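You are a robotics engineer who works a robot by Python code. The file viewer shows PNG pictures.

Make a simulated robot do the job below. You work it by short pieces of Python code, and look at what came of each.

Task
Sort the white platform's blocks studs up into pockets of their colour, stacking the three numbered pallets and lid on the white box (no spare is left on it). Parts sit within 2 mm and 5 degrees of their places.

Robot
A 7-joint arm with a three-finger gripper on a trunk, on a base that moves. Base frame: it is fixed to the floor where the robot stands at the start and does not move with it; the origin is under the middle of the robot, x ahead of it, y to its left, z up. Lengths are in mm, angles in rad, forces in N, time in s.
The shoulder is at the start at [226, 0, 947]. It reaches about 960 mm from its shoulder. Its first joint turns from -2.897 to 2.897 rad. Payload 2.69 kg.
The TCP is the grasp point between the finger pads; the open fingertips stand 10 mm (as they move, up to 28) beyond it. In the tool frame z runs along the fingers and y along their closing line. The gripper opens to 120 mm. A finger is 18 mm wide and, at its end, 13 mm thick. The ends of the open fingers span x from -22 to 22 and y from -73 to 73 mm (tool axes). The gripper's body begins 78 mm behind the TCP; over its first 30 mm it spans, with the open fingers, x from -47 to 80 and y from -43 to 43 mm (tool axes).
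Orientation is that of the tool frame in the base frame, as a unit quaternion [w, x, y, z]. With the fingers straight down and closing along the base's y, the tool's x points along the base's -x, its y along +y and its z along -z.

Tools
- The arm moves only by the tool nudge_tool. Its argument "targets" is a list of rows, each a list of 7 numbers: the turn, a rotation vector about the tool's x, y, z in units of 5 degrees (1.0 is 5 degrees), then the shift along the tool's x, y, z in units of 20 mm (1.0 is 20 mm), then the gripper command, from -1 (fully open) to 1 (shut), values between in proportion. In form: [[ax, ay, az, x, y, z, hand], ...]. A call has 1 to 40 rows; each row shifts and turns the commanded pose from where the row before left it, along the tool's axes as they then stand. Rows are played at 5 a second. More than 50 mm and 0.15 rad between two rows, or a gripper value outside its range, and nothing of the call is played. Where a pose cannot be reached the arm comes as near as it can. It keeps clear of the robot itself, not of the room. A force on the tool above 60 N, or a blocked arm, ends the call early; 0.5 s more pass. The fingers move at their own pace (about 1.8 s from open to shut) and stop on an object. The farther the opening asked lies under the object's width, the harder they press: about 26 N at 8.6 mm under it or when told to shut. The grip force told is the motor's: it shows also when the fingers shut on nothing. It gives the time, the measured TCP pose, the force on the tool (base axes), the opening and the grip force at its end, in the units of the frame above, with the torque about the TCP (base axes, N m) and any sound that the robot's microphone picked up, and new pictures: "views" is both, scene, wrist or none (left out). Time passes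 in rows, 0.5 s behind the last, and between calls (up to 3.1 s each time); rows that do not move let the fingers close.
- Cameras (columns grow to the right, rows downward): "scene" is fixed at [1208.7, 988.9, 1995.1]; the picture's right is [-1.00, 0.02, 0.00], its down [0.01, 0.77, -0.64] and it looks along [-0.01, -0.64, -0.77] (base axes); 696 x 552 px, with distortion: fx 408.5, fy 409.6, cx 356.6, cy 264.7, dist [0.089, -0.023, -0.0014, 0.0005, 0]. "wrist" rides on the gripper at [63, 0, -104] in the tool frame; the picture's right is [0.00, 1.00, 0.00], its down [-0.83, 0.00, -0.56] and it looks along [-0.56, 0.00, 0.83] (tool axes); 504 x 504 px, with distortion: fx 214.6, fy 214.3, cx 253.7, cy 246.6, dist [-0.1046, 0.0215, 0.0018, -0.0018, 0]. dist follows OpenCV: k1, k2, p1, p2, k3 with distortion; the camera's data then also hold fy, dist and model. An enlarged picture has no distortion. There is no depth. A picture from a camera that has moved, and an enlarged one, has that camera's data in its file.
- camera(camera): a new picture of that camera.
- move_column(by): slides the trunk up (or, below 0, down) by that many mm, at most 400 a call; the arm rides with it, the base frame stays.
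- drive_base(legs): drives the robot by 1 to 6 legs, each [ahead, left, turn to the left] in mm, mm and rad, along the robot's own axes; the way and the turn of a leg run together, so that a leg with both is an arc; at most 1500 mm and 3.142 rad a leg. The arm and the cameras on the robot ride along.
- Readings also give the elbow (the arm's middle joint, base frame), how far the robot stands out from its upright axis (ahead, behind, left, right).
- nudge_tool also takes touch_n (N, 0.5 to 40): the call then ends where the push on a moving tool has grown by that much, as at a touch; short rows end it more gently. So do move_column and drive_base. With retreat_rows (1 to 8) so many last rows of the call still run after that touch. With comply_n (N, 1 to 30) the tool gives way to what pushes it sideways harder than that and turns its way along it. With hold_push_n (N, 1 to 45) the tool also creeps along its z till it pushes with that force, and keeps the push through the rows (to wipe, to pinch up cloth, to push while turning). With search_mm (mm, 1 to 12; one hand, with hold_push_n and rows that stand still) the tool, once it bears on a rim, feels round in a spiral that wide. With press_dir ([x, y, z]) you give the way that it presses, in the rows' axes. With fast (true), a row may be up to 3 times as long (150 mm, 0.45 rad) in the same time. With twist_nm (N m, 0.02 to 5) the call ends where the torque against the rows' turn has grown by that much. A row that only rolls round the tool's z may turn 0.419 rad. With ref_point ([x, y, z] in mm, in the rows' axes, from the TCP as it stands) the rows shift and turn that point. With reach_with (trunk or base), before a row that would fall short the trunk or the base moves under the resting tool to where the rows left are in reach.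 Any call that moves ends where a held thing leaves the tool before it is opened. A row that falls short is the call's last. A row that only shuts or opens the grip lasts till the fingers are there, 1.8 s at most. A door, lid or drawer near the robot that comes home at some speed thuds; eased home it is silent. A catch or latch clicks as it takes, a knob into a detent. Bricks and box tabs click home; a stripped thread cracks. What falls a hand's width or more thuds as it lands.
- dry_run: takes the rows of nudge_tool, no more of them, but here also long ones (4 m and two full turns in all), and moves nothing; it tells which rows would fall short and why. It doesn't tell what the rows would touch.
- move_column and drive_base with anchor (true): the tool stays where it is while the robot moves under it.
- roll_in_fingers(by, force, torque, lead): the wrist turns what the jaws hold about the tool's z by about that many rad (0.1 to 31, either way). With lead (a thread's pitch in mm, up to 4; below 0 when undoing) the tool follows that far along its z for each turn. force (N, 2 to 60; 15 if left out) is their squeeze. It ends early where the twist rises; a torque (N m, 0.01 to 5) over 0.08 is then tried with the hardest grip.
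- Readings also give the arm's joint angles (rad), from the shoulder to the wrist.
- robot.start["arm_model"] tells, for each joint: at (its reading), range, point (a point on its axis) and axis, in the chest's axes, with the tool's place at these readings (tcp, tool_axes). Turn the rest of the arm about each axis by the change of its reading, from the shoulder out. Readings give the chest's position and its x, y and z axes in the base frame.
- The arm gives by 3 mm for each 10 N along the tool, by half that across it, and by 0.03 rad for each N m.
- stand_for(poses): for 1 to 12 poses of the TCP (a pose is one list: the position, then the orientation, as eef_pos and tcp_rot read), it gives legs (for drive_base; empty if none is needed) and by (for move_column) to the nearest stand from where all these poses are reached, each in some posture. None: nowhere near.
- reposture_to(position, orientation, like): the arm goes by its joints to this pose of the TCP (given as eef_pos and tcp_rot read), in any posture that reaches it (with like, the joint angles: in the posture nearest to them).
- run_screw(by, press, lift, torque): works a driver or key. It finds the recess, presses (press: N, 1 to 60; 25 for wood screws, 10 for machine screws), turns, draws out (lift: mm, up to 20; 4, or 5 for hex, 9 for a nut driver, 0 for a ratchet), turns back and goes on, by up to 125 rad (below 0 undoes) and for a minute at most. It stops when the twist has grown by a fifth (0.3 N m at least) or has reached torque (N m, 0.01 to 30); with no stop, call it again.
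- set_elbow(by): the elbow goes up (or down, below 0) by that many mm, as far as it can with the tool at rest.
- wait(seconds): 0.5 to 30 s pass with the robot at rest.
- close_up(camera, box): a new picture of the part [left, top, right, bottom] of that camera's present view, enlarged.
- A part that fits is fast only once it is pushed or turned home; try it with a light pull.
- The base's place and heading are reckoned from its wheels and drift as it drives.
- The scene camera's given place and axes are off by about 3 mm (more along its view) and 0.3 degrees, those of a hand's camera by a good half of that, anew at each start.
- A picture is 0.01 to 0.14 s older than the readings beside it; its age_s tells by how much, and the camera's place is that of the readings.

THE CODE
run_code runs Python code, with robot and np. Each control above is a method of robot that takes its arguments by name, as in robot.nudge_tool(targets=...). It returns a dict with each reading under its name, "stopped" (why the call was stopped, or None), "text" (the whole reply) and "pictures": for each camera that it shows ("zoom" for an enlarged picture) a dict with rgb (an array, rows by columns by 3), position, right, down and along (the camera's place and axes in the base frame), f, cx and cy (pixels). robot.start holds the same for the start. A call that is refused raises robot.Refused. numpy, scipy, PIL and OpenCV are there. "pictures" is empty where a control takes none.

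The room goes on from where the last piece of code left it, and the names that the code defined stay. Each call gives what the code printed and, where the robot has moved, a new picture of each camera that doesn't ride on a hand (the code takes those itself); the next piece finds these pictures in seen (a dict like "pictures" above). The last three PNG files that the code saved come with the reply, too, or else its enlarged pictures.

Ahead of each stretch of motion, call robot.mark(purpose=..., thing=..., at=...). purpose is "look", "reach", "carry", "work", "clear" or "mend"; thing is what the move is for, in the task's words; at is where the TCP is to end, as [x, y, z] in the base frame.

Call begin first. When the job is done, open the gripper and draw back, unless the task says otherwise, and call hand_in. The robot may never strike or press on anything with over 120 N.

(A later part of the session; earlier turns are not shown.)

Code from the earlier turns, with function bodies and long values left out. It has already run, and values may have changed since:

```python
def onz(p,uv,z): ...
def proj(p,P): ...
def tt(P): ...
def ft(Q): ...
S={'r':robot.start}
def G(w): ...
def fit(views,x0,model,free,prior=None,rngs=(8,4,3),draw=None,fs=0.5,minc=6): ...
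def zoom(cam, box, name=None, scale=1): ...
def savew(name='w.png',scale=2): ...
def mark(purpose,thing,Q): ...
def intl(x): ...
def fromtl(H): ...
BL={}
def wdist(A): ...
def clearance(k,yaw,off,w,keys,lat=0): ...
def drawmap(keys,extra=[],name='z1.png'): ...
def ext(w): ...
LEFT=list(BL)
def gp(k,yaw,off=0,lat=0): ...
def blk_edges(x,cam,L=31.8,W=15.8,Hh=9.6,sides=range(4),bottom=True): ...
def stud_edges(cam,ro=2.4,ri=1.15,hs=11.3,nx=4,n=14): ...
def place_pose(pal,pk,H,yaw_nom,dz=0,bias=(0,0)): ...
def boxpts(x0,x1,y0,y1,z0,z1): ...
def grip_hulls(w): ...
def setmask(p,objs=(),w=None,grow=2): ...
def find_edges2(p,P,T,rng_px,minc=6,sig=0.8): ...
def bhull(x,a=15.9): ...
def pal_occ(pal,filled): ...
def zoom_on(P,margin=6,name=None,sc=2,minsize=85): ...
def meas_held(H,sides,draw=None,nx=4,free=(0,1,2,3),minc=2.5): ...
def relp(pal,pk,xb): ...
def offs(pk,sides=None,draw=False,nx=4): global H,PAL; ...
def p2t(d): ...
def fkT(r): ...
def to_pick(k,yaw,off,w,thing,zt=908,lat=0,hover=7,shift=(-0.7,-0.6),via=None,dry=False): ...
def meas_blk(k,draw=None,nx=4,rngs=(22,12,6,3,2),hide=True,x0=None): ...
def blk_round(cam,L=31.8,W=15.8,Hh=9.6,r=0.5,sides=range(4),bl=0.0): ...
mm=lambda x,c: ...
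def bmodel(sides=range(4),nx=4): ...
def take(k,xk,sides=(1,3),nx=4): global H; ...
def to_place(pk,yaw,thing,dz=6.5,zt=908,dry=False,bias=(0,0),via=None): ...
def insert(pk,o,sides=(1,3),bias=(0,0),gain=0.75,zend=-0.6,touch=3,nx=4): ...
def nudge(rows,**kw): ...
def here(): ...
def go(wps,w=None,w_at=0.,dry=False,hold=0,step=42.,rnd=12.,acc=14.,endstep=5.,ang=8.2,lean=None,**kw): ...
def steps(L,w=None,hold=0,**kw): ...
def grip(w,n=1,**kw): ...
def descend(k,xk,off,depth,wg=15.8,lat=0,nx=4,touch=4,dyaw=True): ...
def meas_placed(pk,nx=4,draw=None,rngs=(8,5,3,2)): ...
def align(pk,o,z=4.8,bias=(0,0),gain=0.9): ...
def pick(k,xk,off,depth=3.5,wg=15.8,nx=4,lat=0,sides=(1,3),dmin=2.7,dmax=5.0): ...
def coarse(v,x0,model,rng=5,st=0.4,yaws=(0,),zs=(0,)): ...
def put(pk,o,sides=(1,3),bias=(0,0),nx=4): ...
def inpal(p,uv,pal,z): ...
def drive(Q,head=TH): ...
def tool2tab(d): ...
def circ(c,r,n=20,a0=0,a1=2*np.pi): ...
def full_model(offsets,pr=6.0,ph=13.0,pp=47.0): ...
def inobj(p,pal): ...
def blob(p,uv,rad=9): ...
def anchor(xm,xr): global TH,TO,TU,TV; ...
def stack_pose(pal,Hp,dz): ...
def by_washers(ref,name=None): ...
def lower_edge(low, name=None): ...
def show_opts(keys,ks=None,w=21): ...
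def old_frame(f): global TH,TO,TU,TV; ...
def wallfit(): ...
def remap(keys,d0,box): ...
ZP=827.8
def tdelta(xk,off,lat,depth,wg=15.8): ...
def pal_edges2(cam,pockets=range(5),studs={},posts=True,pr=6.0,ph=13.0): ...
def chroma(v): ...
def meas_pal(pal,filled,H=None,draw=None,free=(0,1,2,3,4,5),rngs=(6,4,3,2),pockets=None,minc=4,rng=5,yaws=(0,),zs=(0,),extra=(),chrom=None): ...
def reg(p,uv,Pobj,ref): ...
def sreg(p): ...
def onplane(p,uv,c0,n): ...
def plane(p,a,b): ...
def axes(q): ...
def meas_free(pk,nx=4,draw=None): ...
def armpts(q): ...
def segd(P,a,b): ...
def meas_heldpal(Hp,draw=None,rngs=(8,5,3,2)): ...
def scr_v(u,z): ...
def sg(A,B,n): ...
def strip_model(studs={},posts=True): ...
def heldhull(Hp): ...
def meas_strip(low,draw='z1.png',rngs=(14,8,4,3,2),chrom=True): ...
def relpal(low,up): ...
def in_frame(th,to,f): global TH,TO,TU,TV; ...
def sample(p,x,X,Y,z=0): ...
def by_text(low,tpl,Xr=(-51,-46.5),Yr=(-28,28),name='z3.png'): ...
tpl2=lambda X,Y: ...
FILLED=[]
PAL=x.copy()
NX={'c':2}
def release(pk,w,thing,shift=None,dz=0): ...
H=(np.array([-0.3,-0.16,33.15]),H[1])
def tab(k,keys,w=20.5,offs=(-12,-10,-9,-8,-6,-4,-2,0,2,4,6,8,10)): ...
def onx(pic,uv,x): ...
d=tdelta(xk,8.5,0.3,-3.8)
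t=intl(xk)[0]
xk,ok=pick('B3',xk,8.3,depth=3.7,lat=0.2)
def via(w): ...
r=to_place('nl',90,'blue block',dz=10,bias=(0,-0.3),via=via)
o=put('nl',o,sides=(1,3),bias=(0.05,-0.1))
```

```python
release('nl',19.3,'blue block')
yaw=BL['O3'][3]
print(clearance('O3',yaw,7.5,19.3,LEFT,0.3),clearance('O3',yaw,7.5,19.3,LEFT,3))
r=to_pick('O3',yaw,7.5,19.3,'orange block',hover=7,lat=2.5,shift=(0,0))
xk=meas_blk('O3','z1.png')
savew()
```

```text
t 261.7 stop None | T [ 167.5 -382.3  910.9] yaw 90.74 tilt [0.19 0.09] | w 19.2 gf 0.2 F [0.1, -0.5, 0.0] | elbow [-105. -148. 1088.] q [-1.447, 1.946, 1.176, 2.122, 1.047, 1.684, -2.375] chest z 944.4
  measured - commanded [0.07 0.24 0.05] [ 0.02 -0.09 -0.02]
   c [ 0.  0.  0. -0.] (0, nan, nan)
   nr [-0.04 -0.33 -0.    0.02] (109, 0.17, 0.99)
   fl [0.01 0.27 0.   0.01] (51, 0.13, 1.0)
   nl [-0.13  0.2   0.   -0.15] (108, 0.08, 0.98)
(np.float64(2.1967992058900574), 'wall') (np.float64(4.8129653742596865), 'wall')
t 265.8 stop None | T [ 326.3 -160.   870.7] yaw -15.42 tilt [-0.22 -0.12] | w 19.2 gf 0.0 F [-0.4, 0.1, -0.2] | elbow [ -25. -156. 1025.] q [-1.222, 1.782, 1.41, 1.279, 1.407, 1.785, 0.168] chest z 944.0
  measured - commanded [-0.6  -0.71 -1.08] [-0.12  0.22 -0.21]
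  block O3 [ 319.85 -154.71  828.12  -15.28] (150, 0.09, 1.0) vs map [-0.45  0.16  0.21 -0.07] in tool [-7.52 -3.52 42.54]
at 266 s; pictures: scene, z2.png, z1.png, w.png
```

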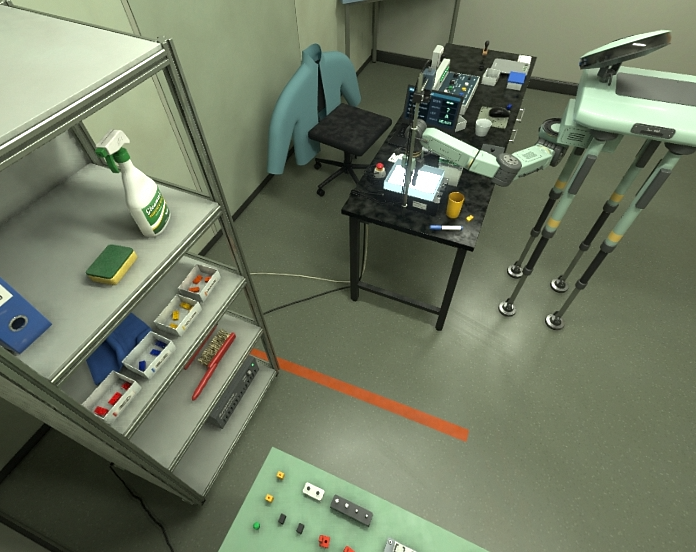

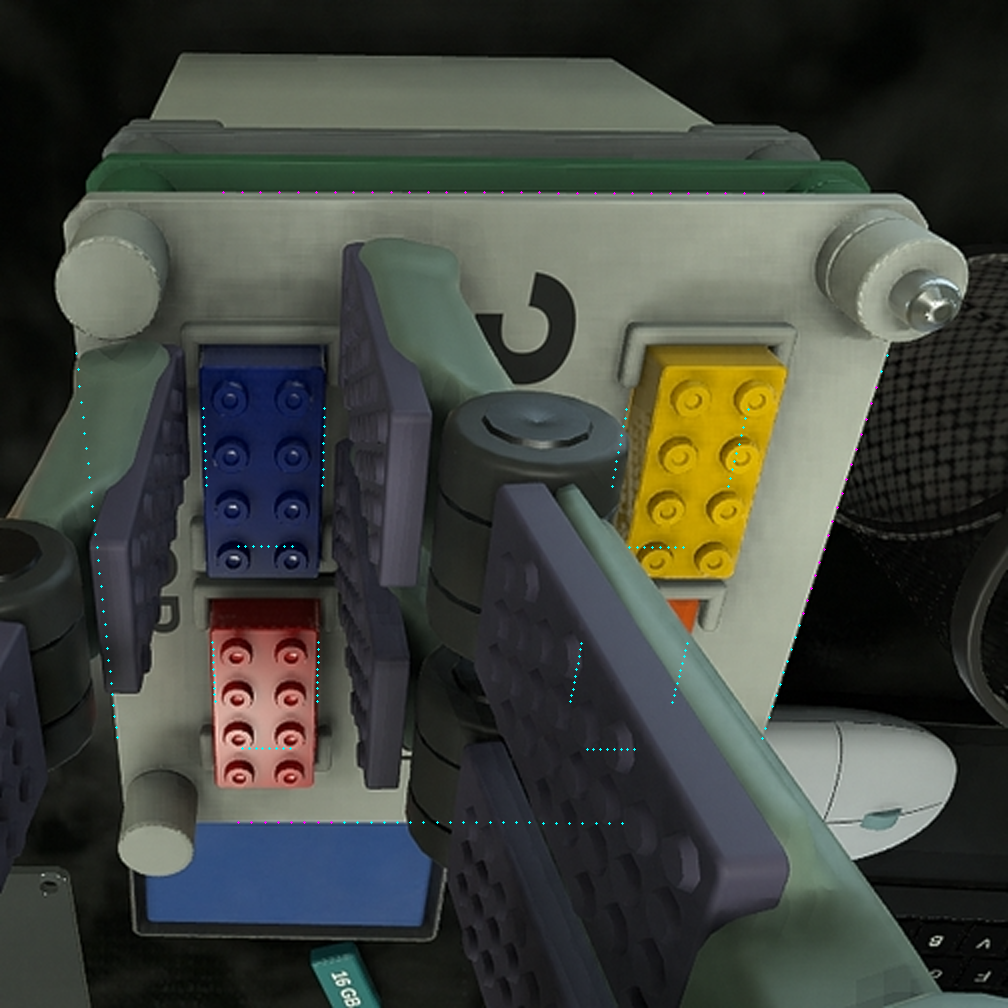

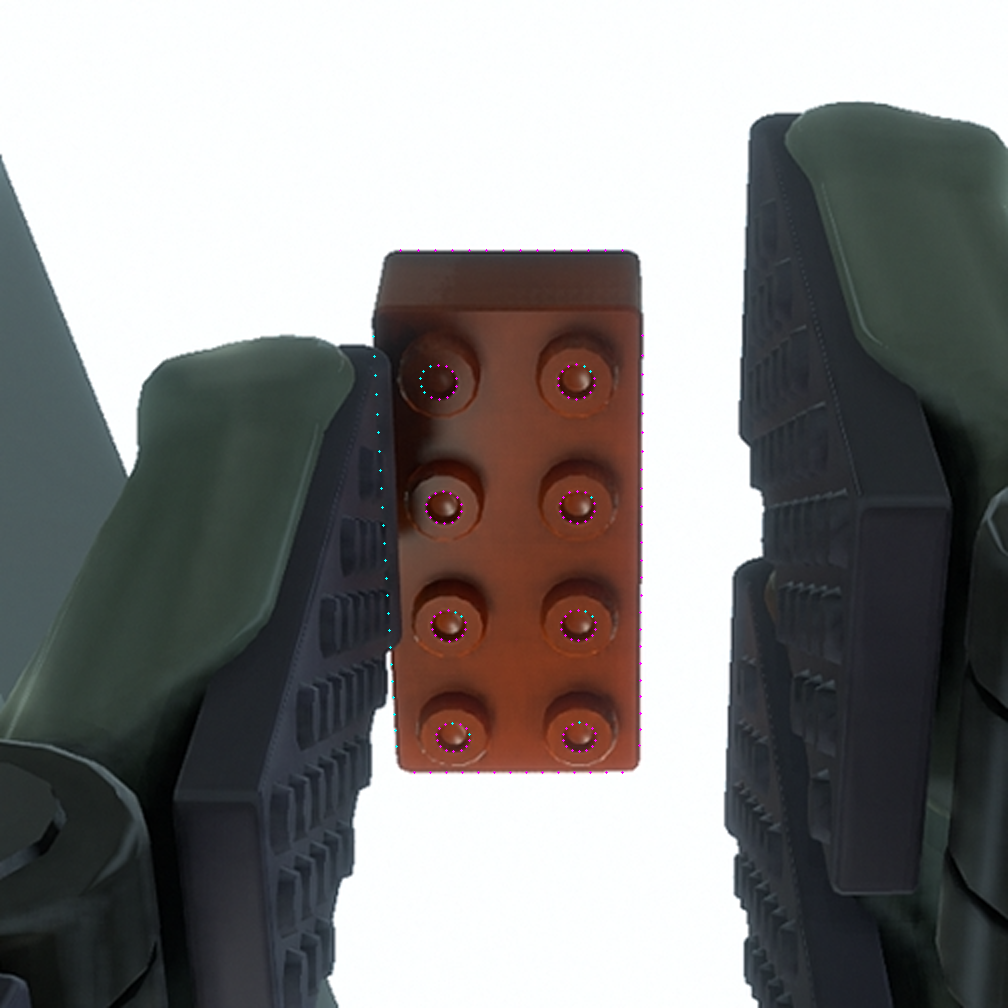

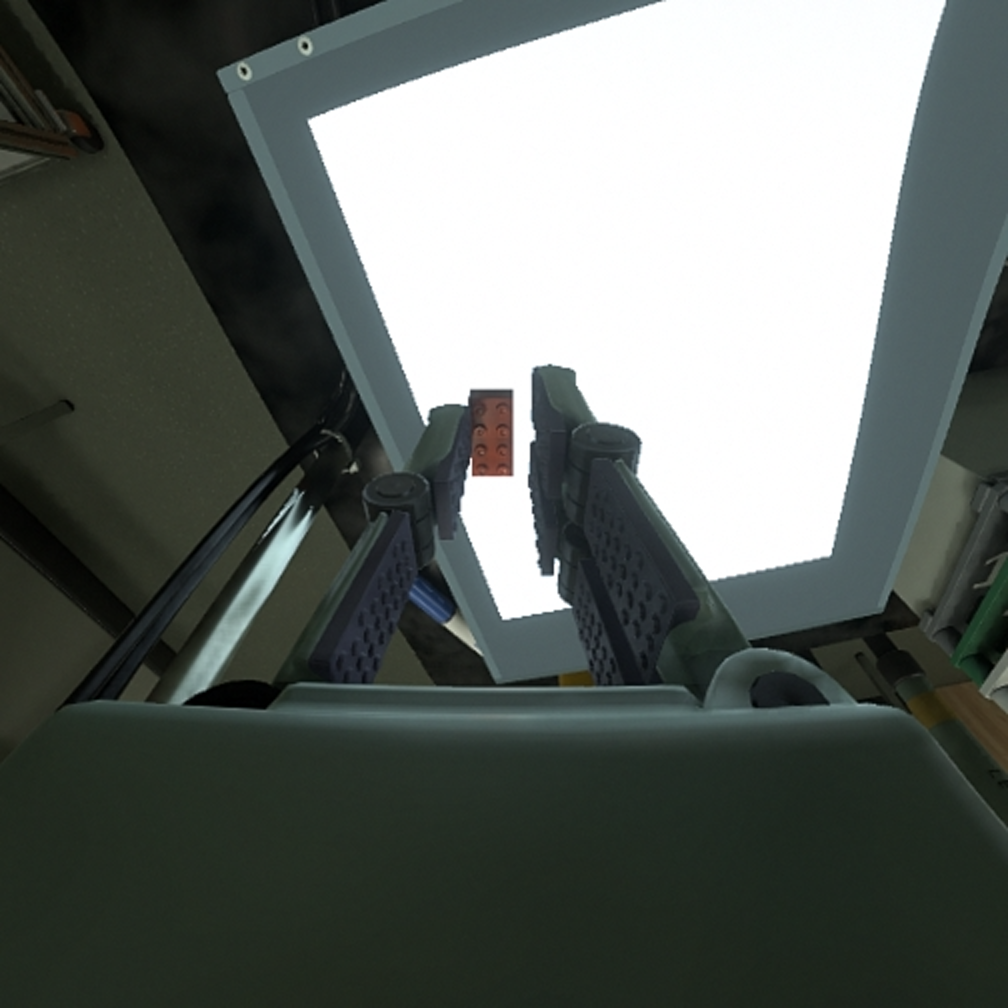

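```python
d=tdelta(xk,7.5,0.3,-3.5);print(d)
r=steps([[d[0]*.7,d[1]*.7,d[2]*.4,0],[d[0]*.3,d[1]*.3,d[2]*.6,0]],touch_n=5)
xk=meas_blk('O3','z2.png',x0=xk)
t=intl(xk)[0]
assert abs(t[1]+0.3)<1.6 and not r['stopped']
xk,ok=pick('O3',xk,7.5,depth=3.7,lat=-0.1)
print(ok)
```

```text
[ 0.83  3.1  -2.41]
t 266.6 stop None | T [ 327.4 -157.3  868.2] yaw -15.34 tilt [-0.31 -0.17] | w 19.2 gf 0.0 F [0.0, 0.6, 0.0] | elbow [ -25. -157. 1025.] q [-1.218, 1.778, 1.414, 1.267, 1.41, 1.782, 0.175] chest z 944.0
  measured - commanded [-0.13 -0.95 -0.83] [-0.14  0.24 -0.07]
  block O3 [ 319.49 -155.14  828.15  -15.26] (175, 0.1, 1.0) vs map [-0.81 -0.26  0.24 -0.05] in tool [-8.1  -0.24 40.06]
t 267.6 stop None | T [ 327.7 -157.5  861.8] yaw -15.36 tilt [-0.26 -0.11] | w 19.2 gf 0.1 F [1.1, -1.0, 0.8] | elbow [ -24. -158. 1023.] q [-1.222, 1.77, 1.419, 1.278, 1.417, 1.773, 0.173] chest z 944.0
  measured - commanded [ 0.71 -1.26  0.12] [-0.03  0.12 -0.07]
  block O3 [ 320.12 -155.71  828.19  -15.24] (174, 0.13, 1.0) vs map [-0.18 -0.84  0.29 -0.03] in tool [-7.67  0.18 33.61]
  asked [-0.52  0.45 -7.11] error in tool [-0.17  0.08  0.66] depth 3.04
t 268.6 stop None | T [ 327.6 -157.5  861.7] yaw -15.36 tilt [-0.26 -0.11] | w 16.0 gf 14.7 F [0.1, 0.7, 1.0] | elbow [ -24. -158. 1023.] q [-1.222, 1.77, 1.419, 1.278, 1.417, 1.773, 0.173] chest z 944.0
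  measured - commanded [ 0.45 -0.9  -0.01] [-0.02  0.09 -0.05]
  held [-7.68 -0.23 33.64] yaw in tool 0.28 (132, 0.1, 1.0) free tilt [ 0.15 -0.27] depth 3.02
True
at 269 s; pictures: scene, z2.png, z1.png
```

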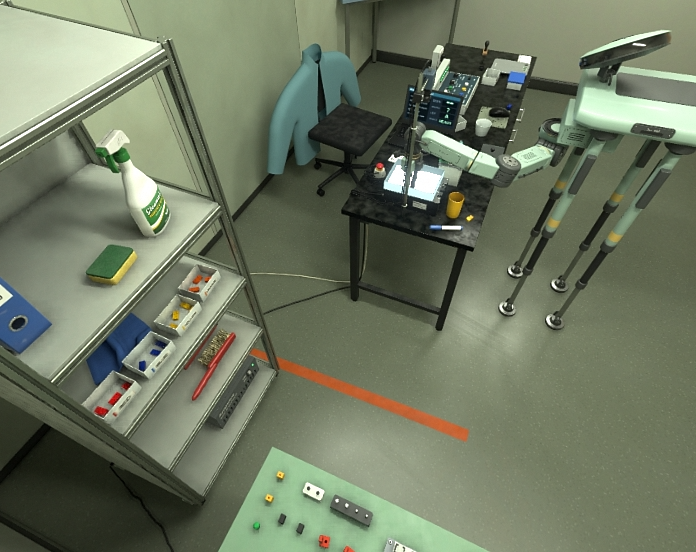

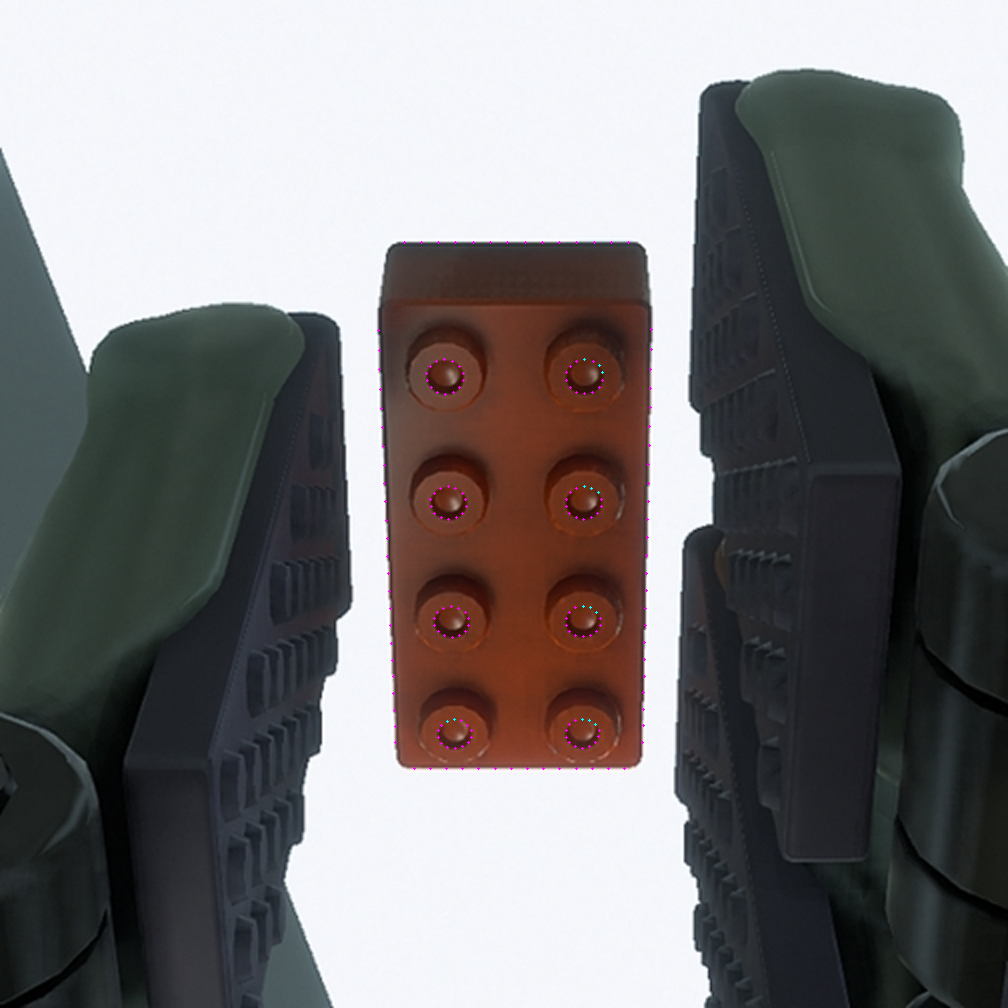

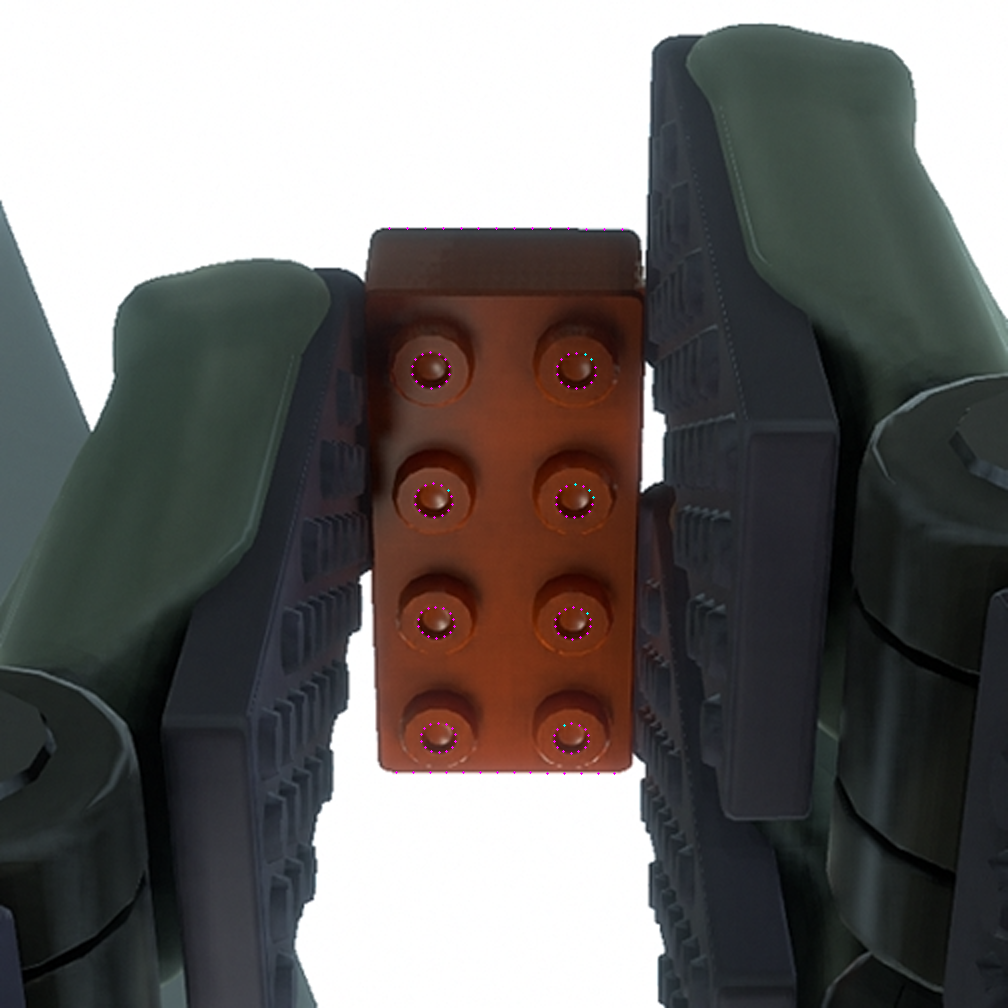

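```python
PAL[:]=[196.0,-410.1,878.4,0.65,0,0]
def via(w): w[0][1]-=5;return w
r=to_place('fr',-90,'orange block',dz=10,bias=(0.3,0.3),via=via)
o=offs('fr',(1,3),True)
print([meas_placed(k,nx=NX.get(k,4)) for k in FILLED])
```

```text
t 269.9 stop stopped in row 5: the held thing left the tool; the commanded pose is now the measured one | T [ 317.1 -185.1  899.8] yaw -22.48 tilt [ 0.   -0.05] | w 9.7 gf 0.1 F [0.3, 0.0, -0.2] | elbow [ -35. -160. 1045.] q [-1.239, 1.84, 1.393, 1.349, 1.342, 1.794, 0.223] chest z 946.1
   >> stopped in row 5: the held thing left the tool; the commanded pose is now the measured one
  measured - commanded [ 91.67 252.09 -22.26] [-0.05  0.03 66.59]
Traceback (most recent call last):
  File "code169", line 5, in <module>
    o=offs('fr',(1,3),True)
  File "code46", line 5, in offs
    x,q,v=meas_pal(PAL,FILLED,H,'z1.png' if draw else None);PAL=x[:6]
          ~~~~~~~~^^^^^^^^^^^^^^^^^^^^^^^^^^^^^^^^^^^^^^^^^
  File "code115", line 13, in meas_pal
    assert q[0]>40 and np.abs(x[:3]-pal[:3]).max()<rng+4,(x,q)
           ^^^^^^^^^^^^^^^^^^^^^^^^^^^^^^^^^^^^^^^^^^^^^
AssertionError: (array([ 191.8 , -411.09,  878.39,    0.78,   -0.  ,    0.  ]), (35, 0.03, 1.0))
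at 270 s; pictures: scene, z1.png
```

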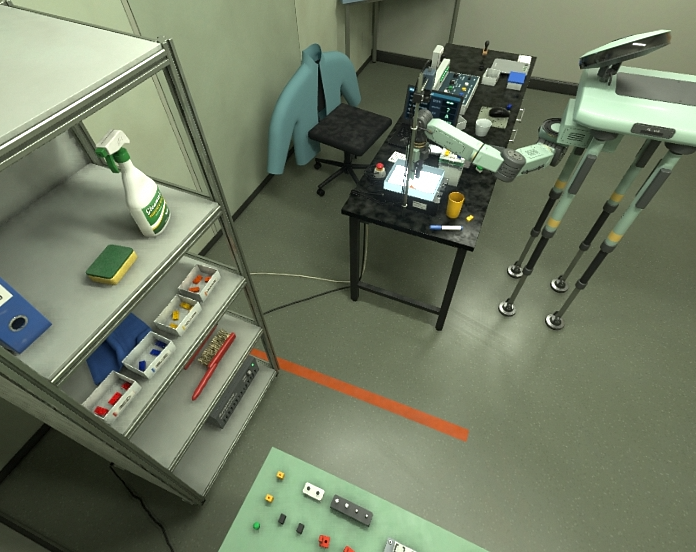

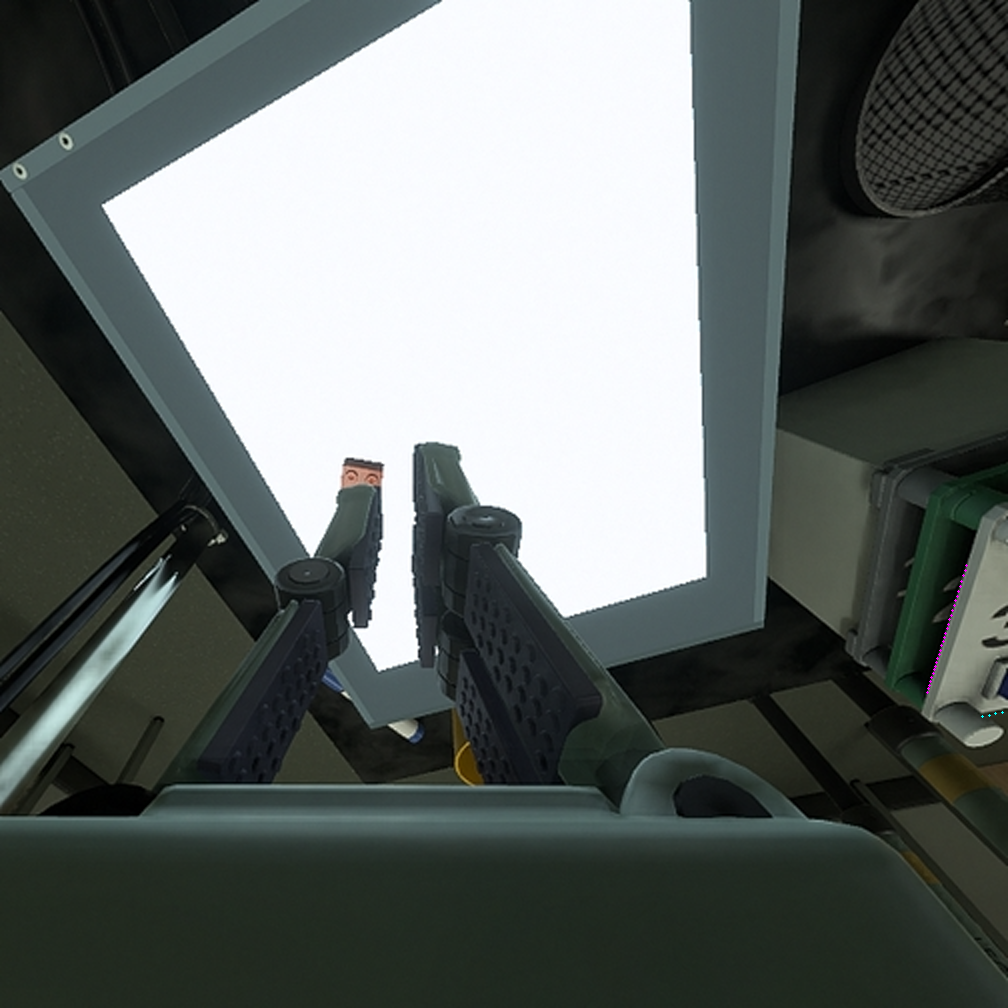

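```python
print(S['r']['text'])
LEFT.append('O3');savew()
c=proj(S['w'],ft([[325,-165,833]]))[0]
ZD=zoom('wrist',[c[0]-35,c[1]-45,c[0]+35,c[1]+25],'z1.png',2)
ZS=zoom('scene',[385,155,450,220],'z2.png',2)
```

```text
time: 269.9
eef_pos: [922.0, -397.9, 899.4]
tcp_rot: [0.001, 0.924, -0.382, 0.0]
contact_force: [0.3, 0.0, -0.2]
torque: [-0.02, -0.01, 0.04]
width: 9.7
gripper_force: 0.1
joint angles: [-1.239, 1.84, 1.393, 1.349, 1.342, 1.794, 0.223]
elbow: [605.7, -242.3, 1045.0]
joints allow a turn about the tool's z of: [2.793, -3.316]
trunk travel left (down, up): [-521.0, 92.0]
robot x, y, heading: [141.6, -390.0, -0.406]
stands out: [807.0, 306.0, 383.0, 306.0]
chest position: [258.5, -437.6, 946.1]
chest axes: [[0.9206, -0.3904, -0.0001], [0.3904, 0.9206, -0.0001], [0.0001, 0.0, 1.0]]
stopped in row 5: the held thing left the tool; the commanded pose is now the measured one
at 270 s; pictures: w.png, z1.png, z2.png
```

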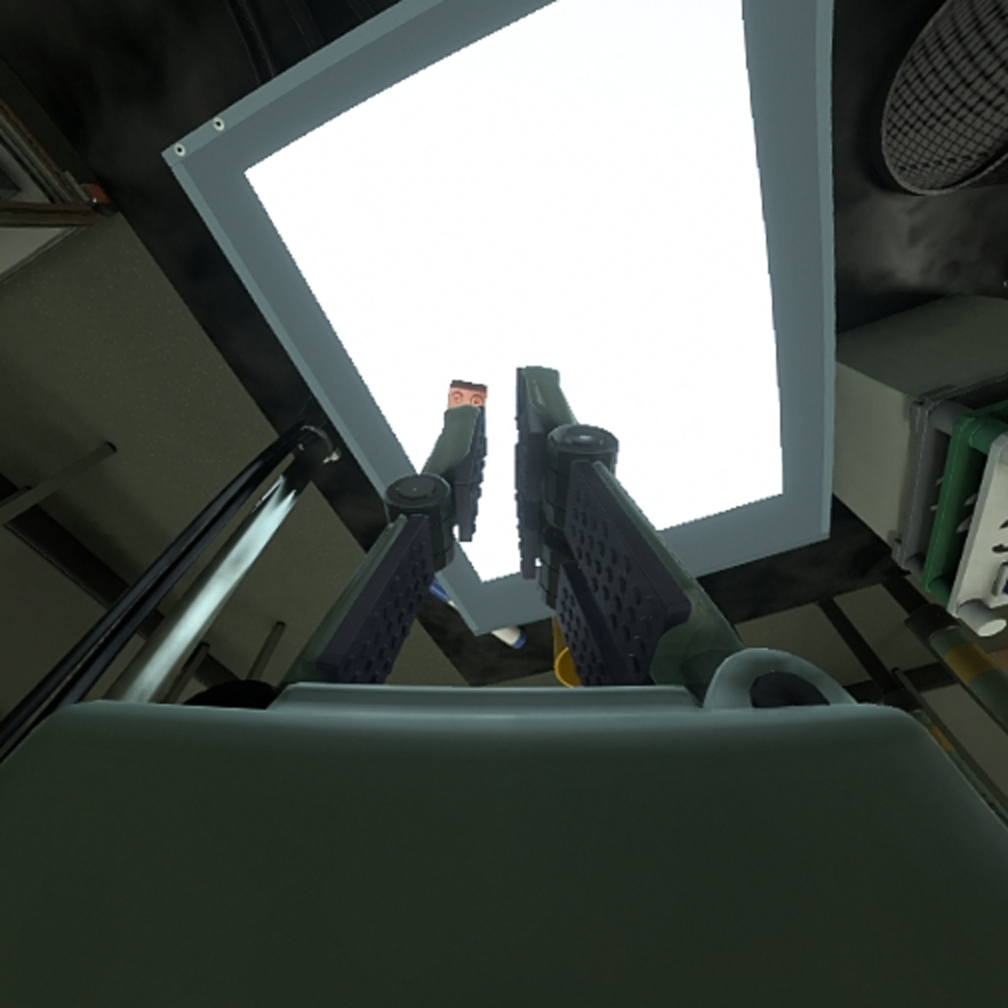

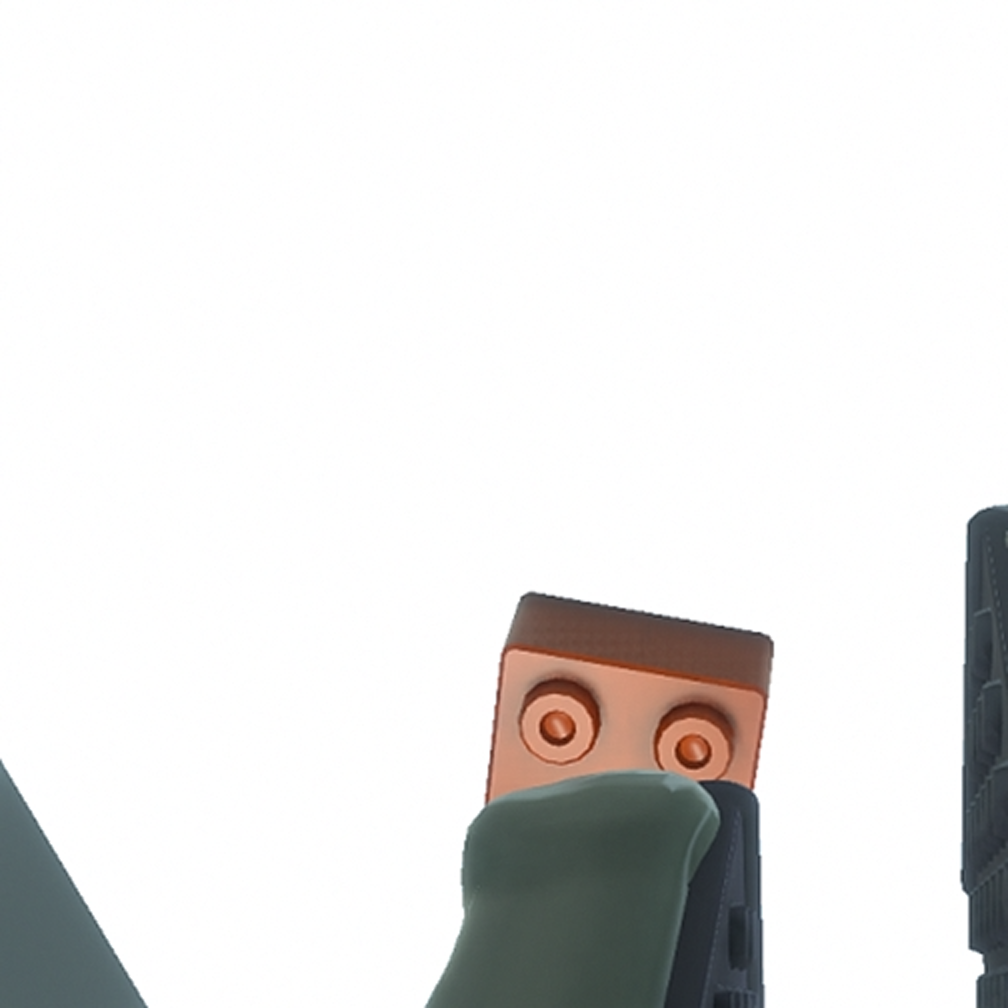

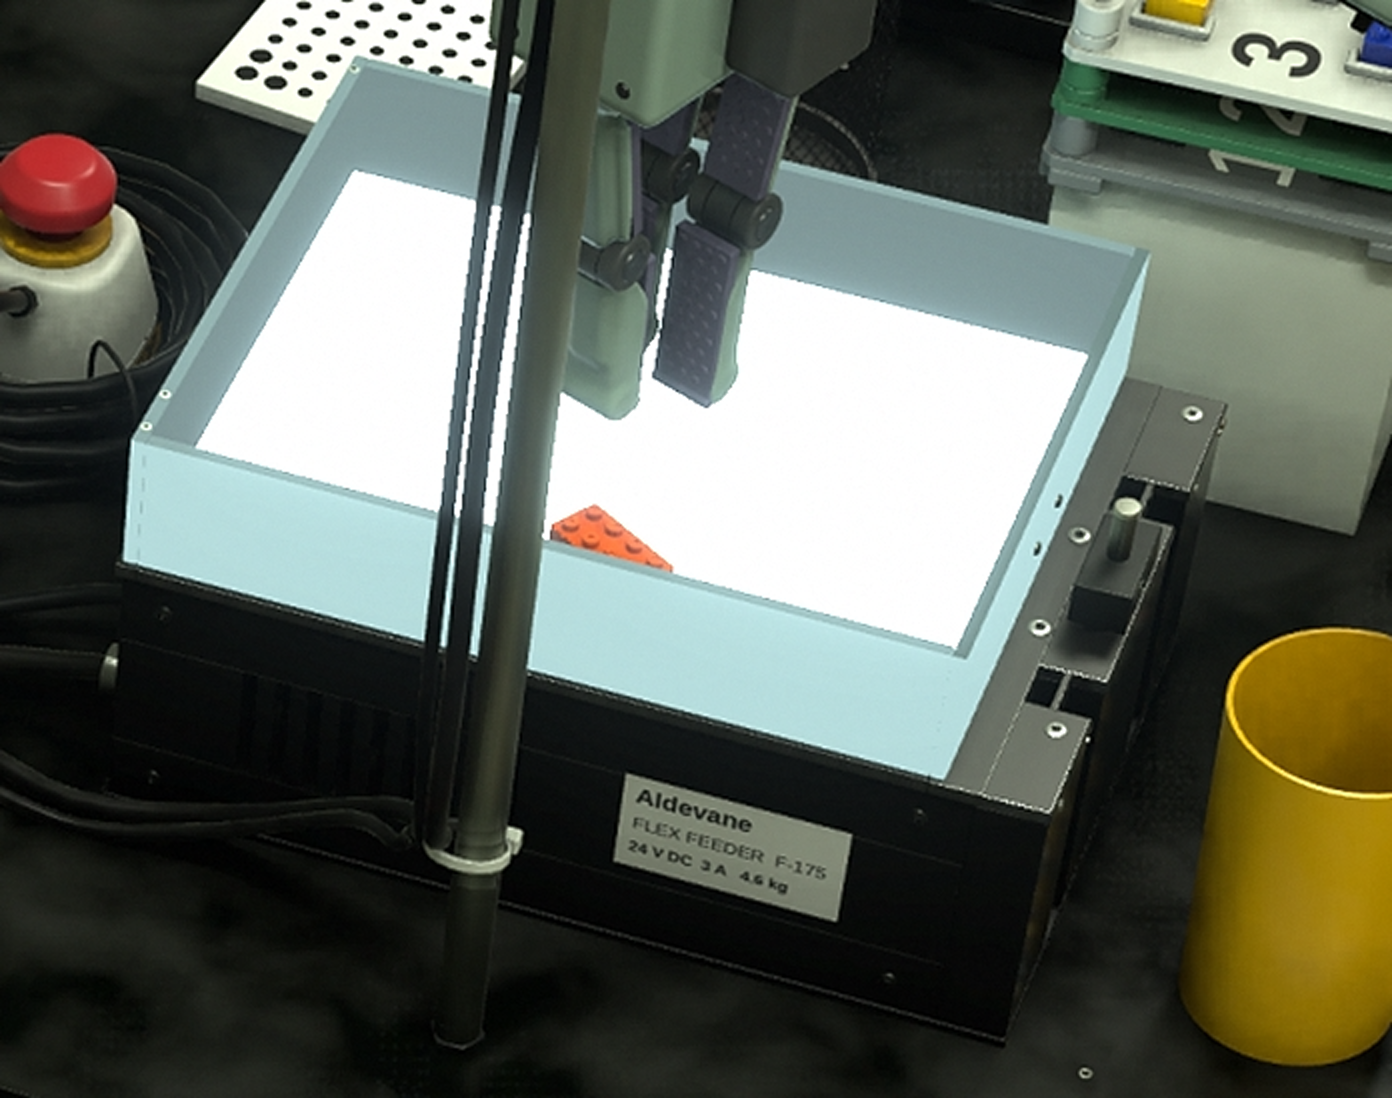

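```python
s1,s2=[tt(onz(ZD,np.array(a)/2,828.2+11.36))[:2] for a in [(558,727),(693,750)]]
d=s1-s2;yw=np.degrees(np.arctan2(d[1],d[0]))-90;c=(s1+s2)/2-12*np.array([np.cos(np.radians(yw)),np.sin(np.radians(yw))]);print(np.linalg.norm(d),yw,c)
BL['O3'][:4]=[c[0],c[1],827.9,yw]
xk=meas_blk('O3','z2.png');BL['O3'][:2]=xk[:2];BL['O3'][3]=xk[3];yaw=xk[3]
print(clearance('O3',yaw,9.5,23,LEFT,0))
assert abs(yaw-yw)<3 and clearance('O3',yaw,9.5,23,LEFT,0)[0]>4
c=gp('O3',yaw,9.5,0);tg=[c[0],c[1],ZP+9.6+7.5+ext(23),yaw];p=here()
mark('mend','orange block',[c[0],c[1],860])
S['g']=G(10.5)
r=go([[c[0],c[1],888,yaw],tg],w=23,w_at=0,rnd=7,acc=8,endstep=3)
xk=meas_blk('O3','z1.png')
```

```text
7.975121663604842 -32.59130253373835 [ 309.83 -164.24]
  block O3 [ 310.12 -164.33  828.97  -32.76] (41, 0.04, 1.0) vs map [ 0.29 -0.09  1.07 -0.17] in tool [-14.44 -16.6   70.79]
(np.float64(13.292332798714174), 'wall')
t 271.6 stop None | T [ 317.5 -170.7  872.5] yaw -32.39 tilt [ 0.14 -0.06] | w 23.7 gf 0.1 F [0.4, 0.1, -0.1] | elbow [ -38. -155. 1029.] q [-1.251, 1.794, 1.414, 1.349, 1.384, 1.766, 0.422] chest z 946.1
  measured - commanded [-0.64 -1.25 -0.02] [-0.06 -0.14  0.37]
  block O3 [ 310.3  -164.16  828.37  -32.84] (184, 0.1, 1.0) vs map [ 0.18  0.17  0.47 -0.08] in tool [-9.67 -1.64 44.09]
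at 272 s; pictures: scene, z2.png, z1.png
```

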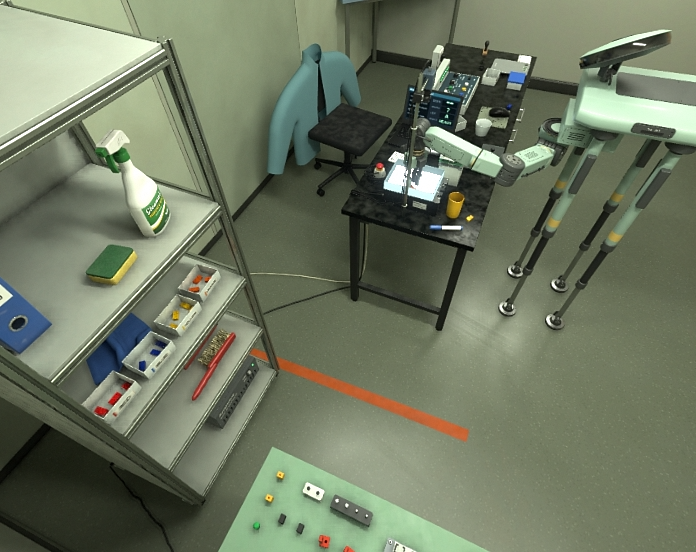

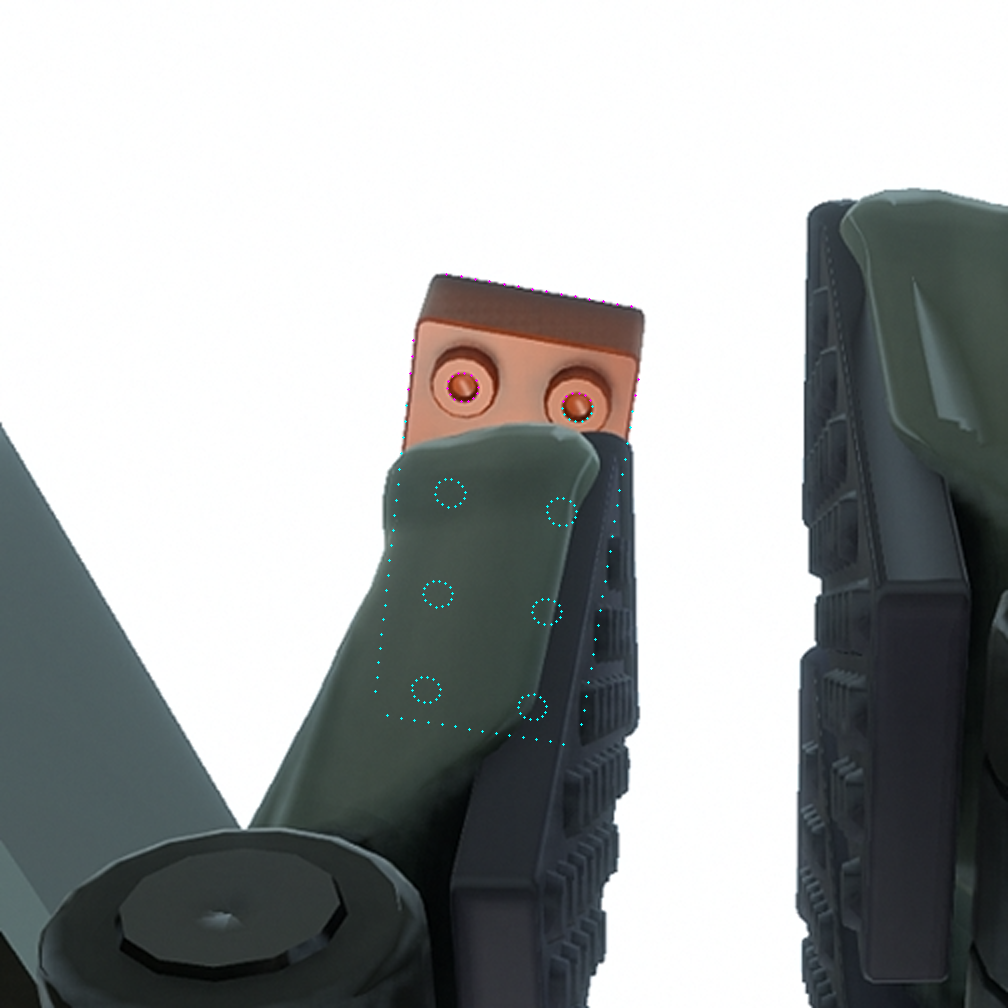

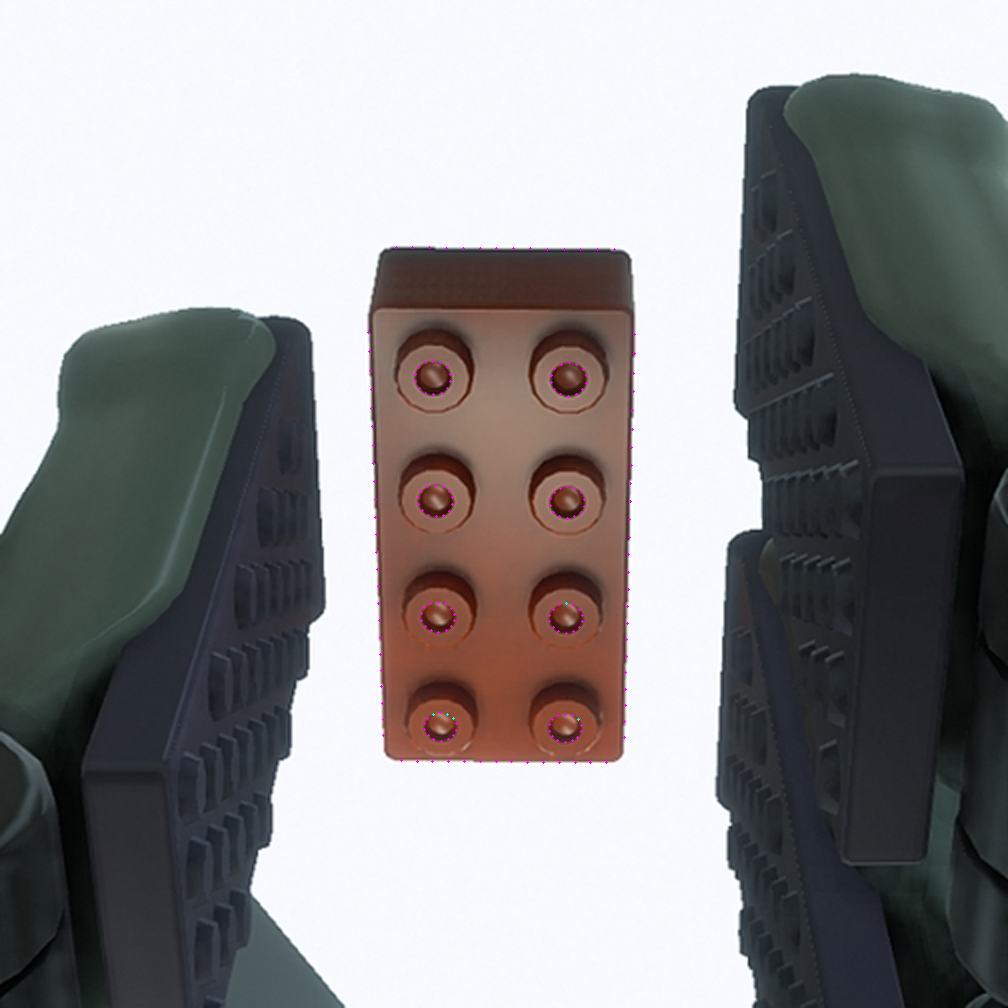

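```python
xk,ok=pick('O3',xk,9.3,depth=5.1,dmin=4.2,dmax=6.0)
print(ok)
```

```text
t 272.7 stop None | T [ 318.2 -167.7  858.6] yaw -32.32 tilt [0.06 0.03] | w 23.7 gf 0.0 F [-0.5, 0.1, -0.3] | elbow [ -38. -153. 1023.] q [-1.255, 1.777, 1.428, 1.354, 1.398, 1.751, 0.426] chest z 946.1
  measured - commanded [-0.35  0.55 -1.3 ] [ 0.05 -0.01  0.33]
  block O3 [ 309.78 -163.94  827.88  -32.81] (182, 0.1, 0.99) vs map [-0.34  0.39 -0.02 -0.04] in tool [-9.11  1.33 30.76]
  asked [  0.6    1.59 -12.54] error in tool [ 0.19  1.33 -0.79] depth 5.89
t 273.6 stop None | T [ 318.  -167.7  858.7] yaw -32.32 tilt [0.06 0.03] | w 16.2 gf 12.5 F [-0.3, -1.5, -0.7] | elbow [ -38. -153. 1023.] q [-1.255, 1.777, 1.428, 1.354, 1.398, 1.749, 0.426] chest z 946.1
  measured - commanded [-0.38  0.44 -0.86] [ 0.04 -0.02  0.23]
  held [-7.73  0.14 28.31] yaw in tool -0.64 (52, 0.43, 0.9) free tilt [-0.65  1.59] depth 8.37
True
at 274 s; pictures: scene, z1.png
```

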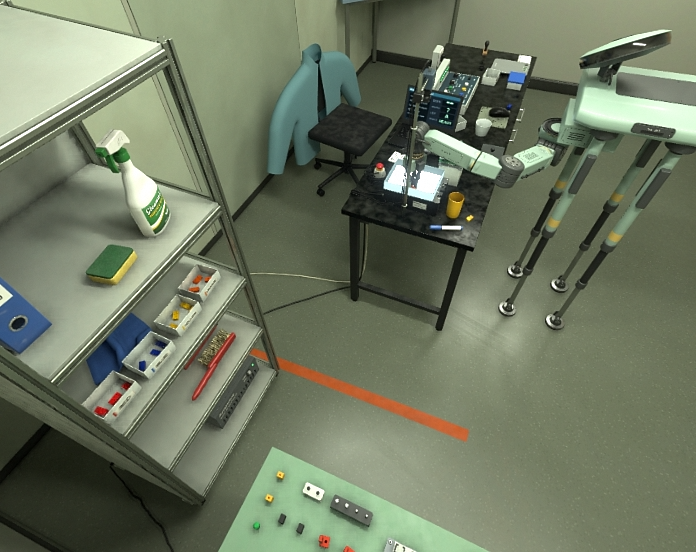

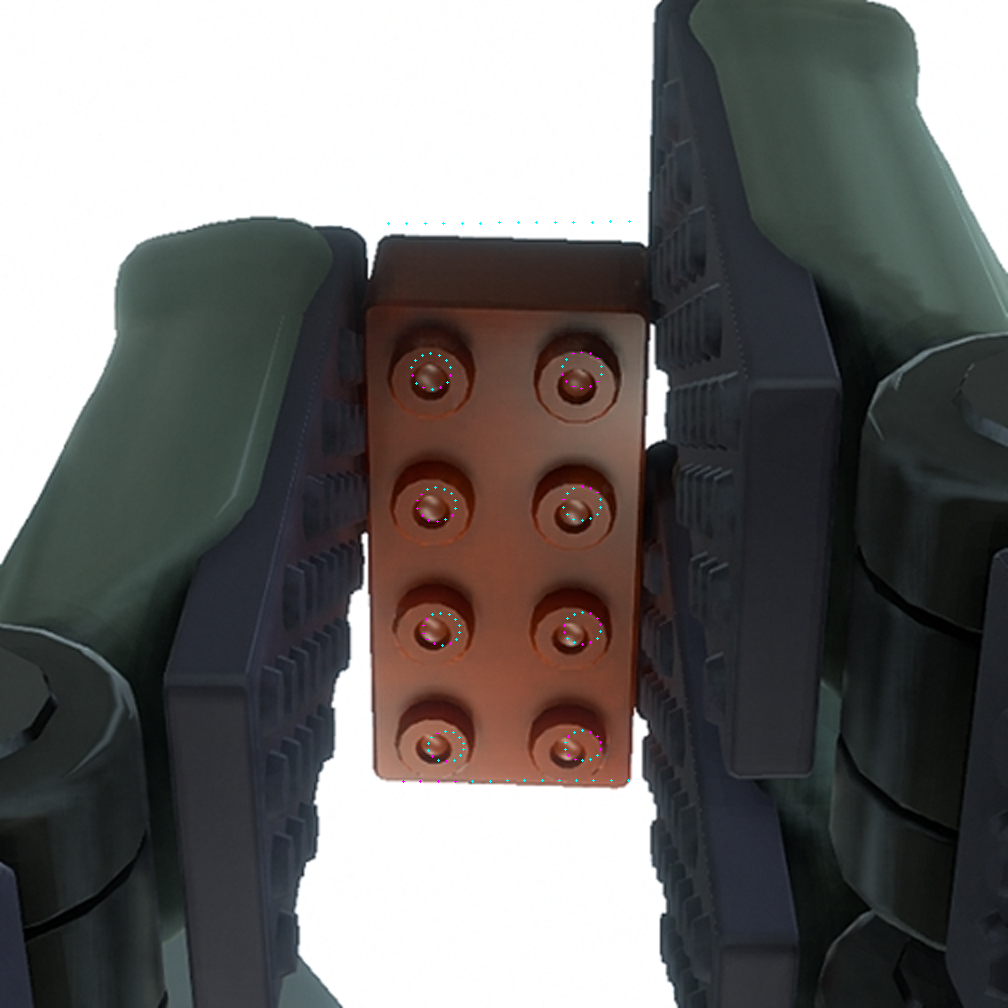

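```python
def refit_held(t,draw='z1.png'):
    x0=fromtl((np.array(t,float),np.diag([1.,-1,-1])));v=zoom_on(bhull(x0),8);setmask(v,[],grow=0)
    xc=coarse(v,x0,bmodel((1,3),4),1.8,0.15,yaws=(-3,-2,-1,0,1,2,3))
    x,q=fit([v],xc,bmodel((1,3),4),[0,1,2,3],rngs=(5,3,2),minc=2.5,draw=draw);Hn=intl(x)
    x6,q6=fit([v],x,bmodel((1,3),4),range(6),rngs=(3,2),minc=2.5)
    print(Hn[0],'yaw %.2f'%np.degrees(np.arctan2(Hn[1][1,0],Hn[1][0,0])),q,'tilt',x6[4:6],'depth %.2f'%(ext(S['r']['width'])+9.6-Hn[0][2]));return Hn
print(H[1].round(2))
H=refit_held([-9.6,-0.1,30.8])
```

```text
[[ 1.   -0.01  0.  ]
 [-0.01 -1.   -0.  ]
 [ 0.    0.   -1.  ]]
[-9.59 -0.41 30.58] yaw 1.05 (131, 0.3, 1.0) tilt [-1.18  1.32] depth 6.10
at 274 s; pictures: z1.png
```

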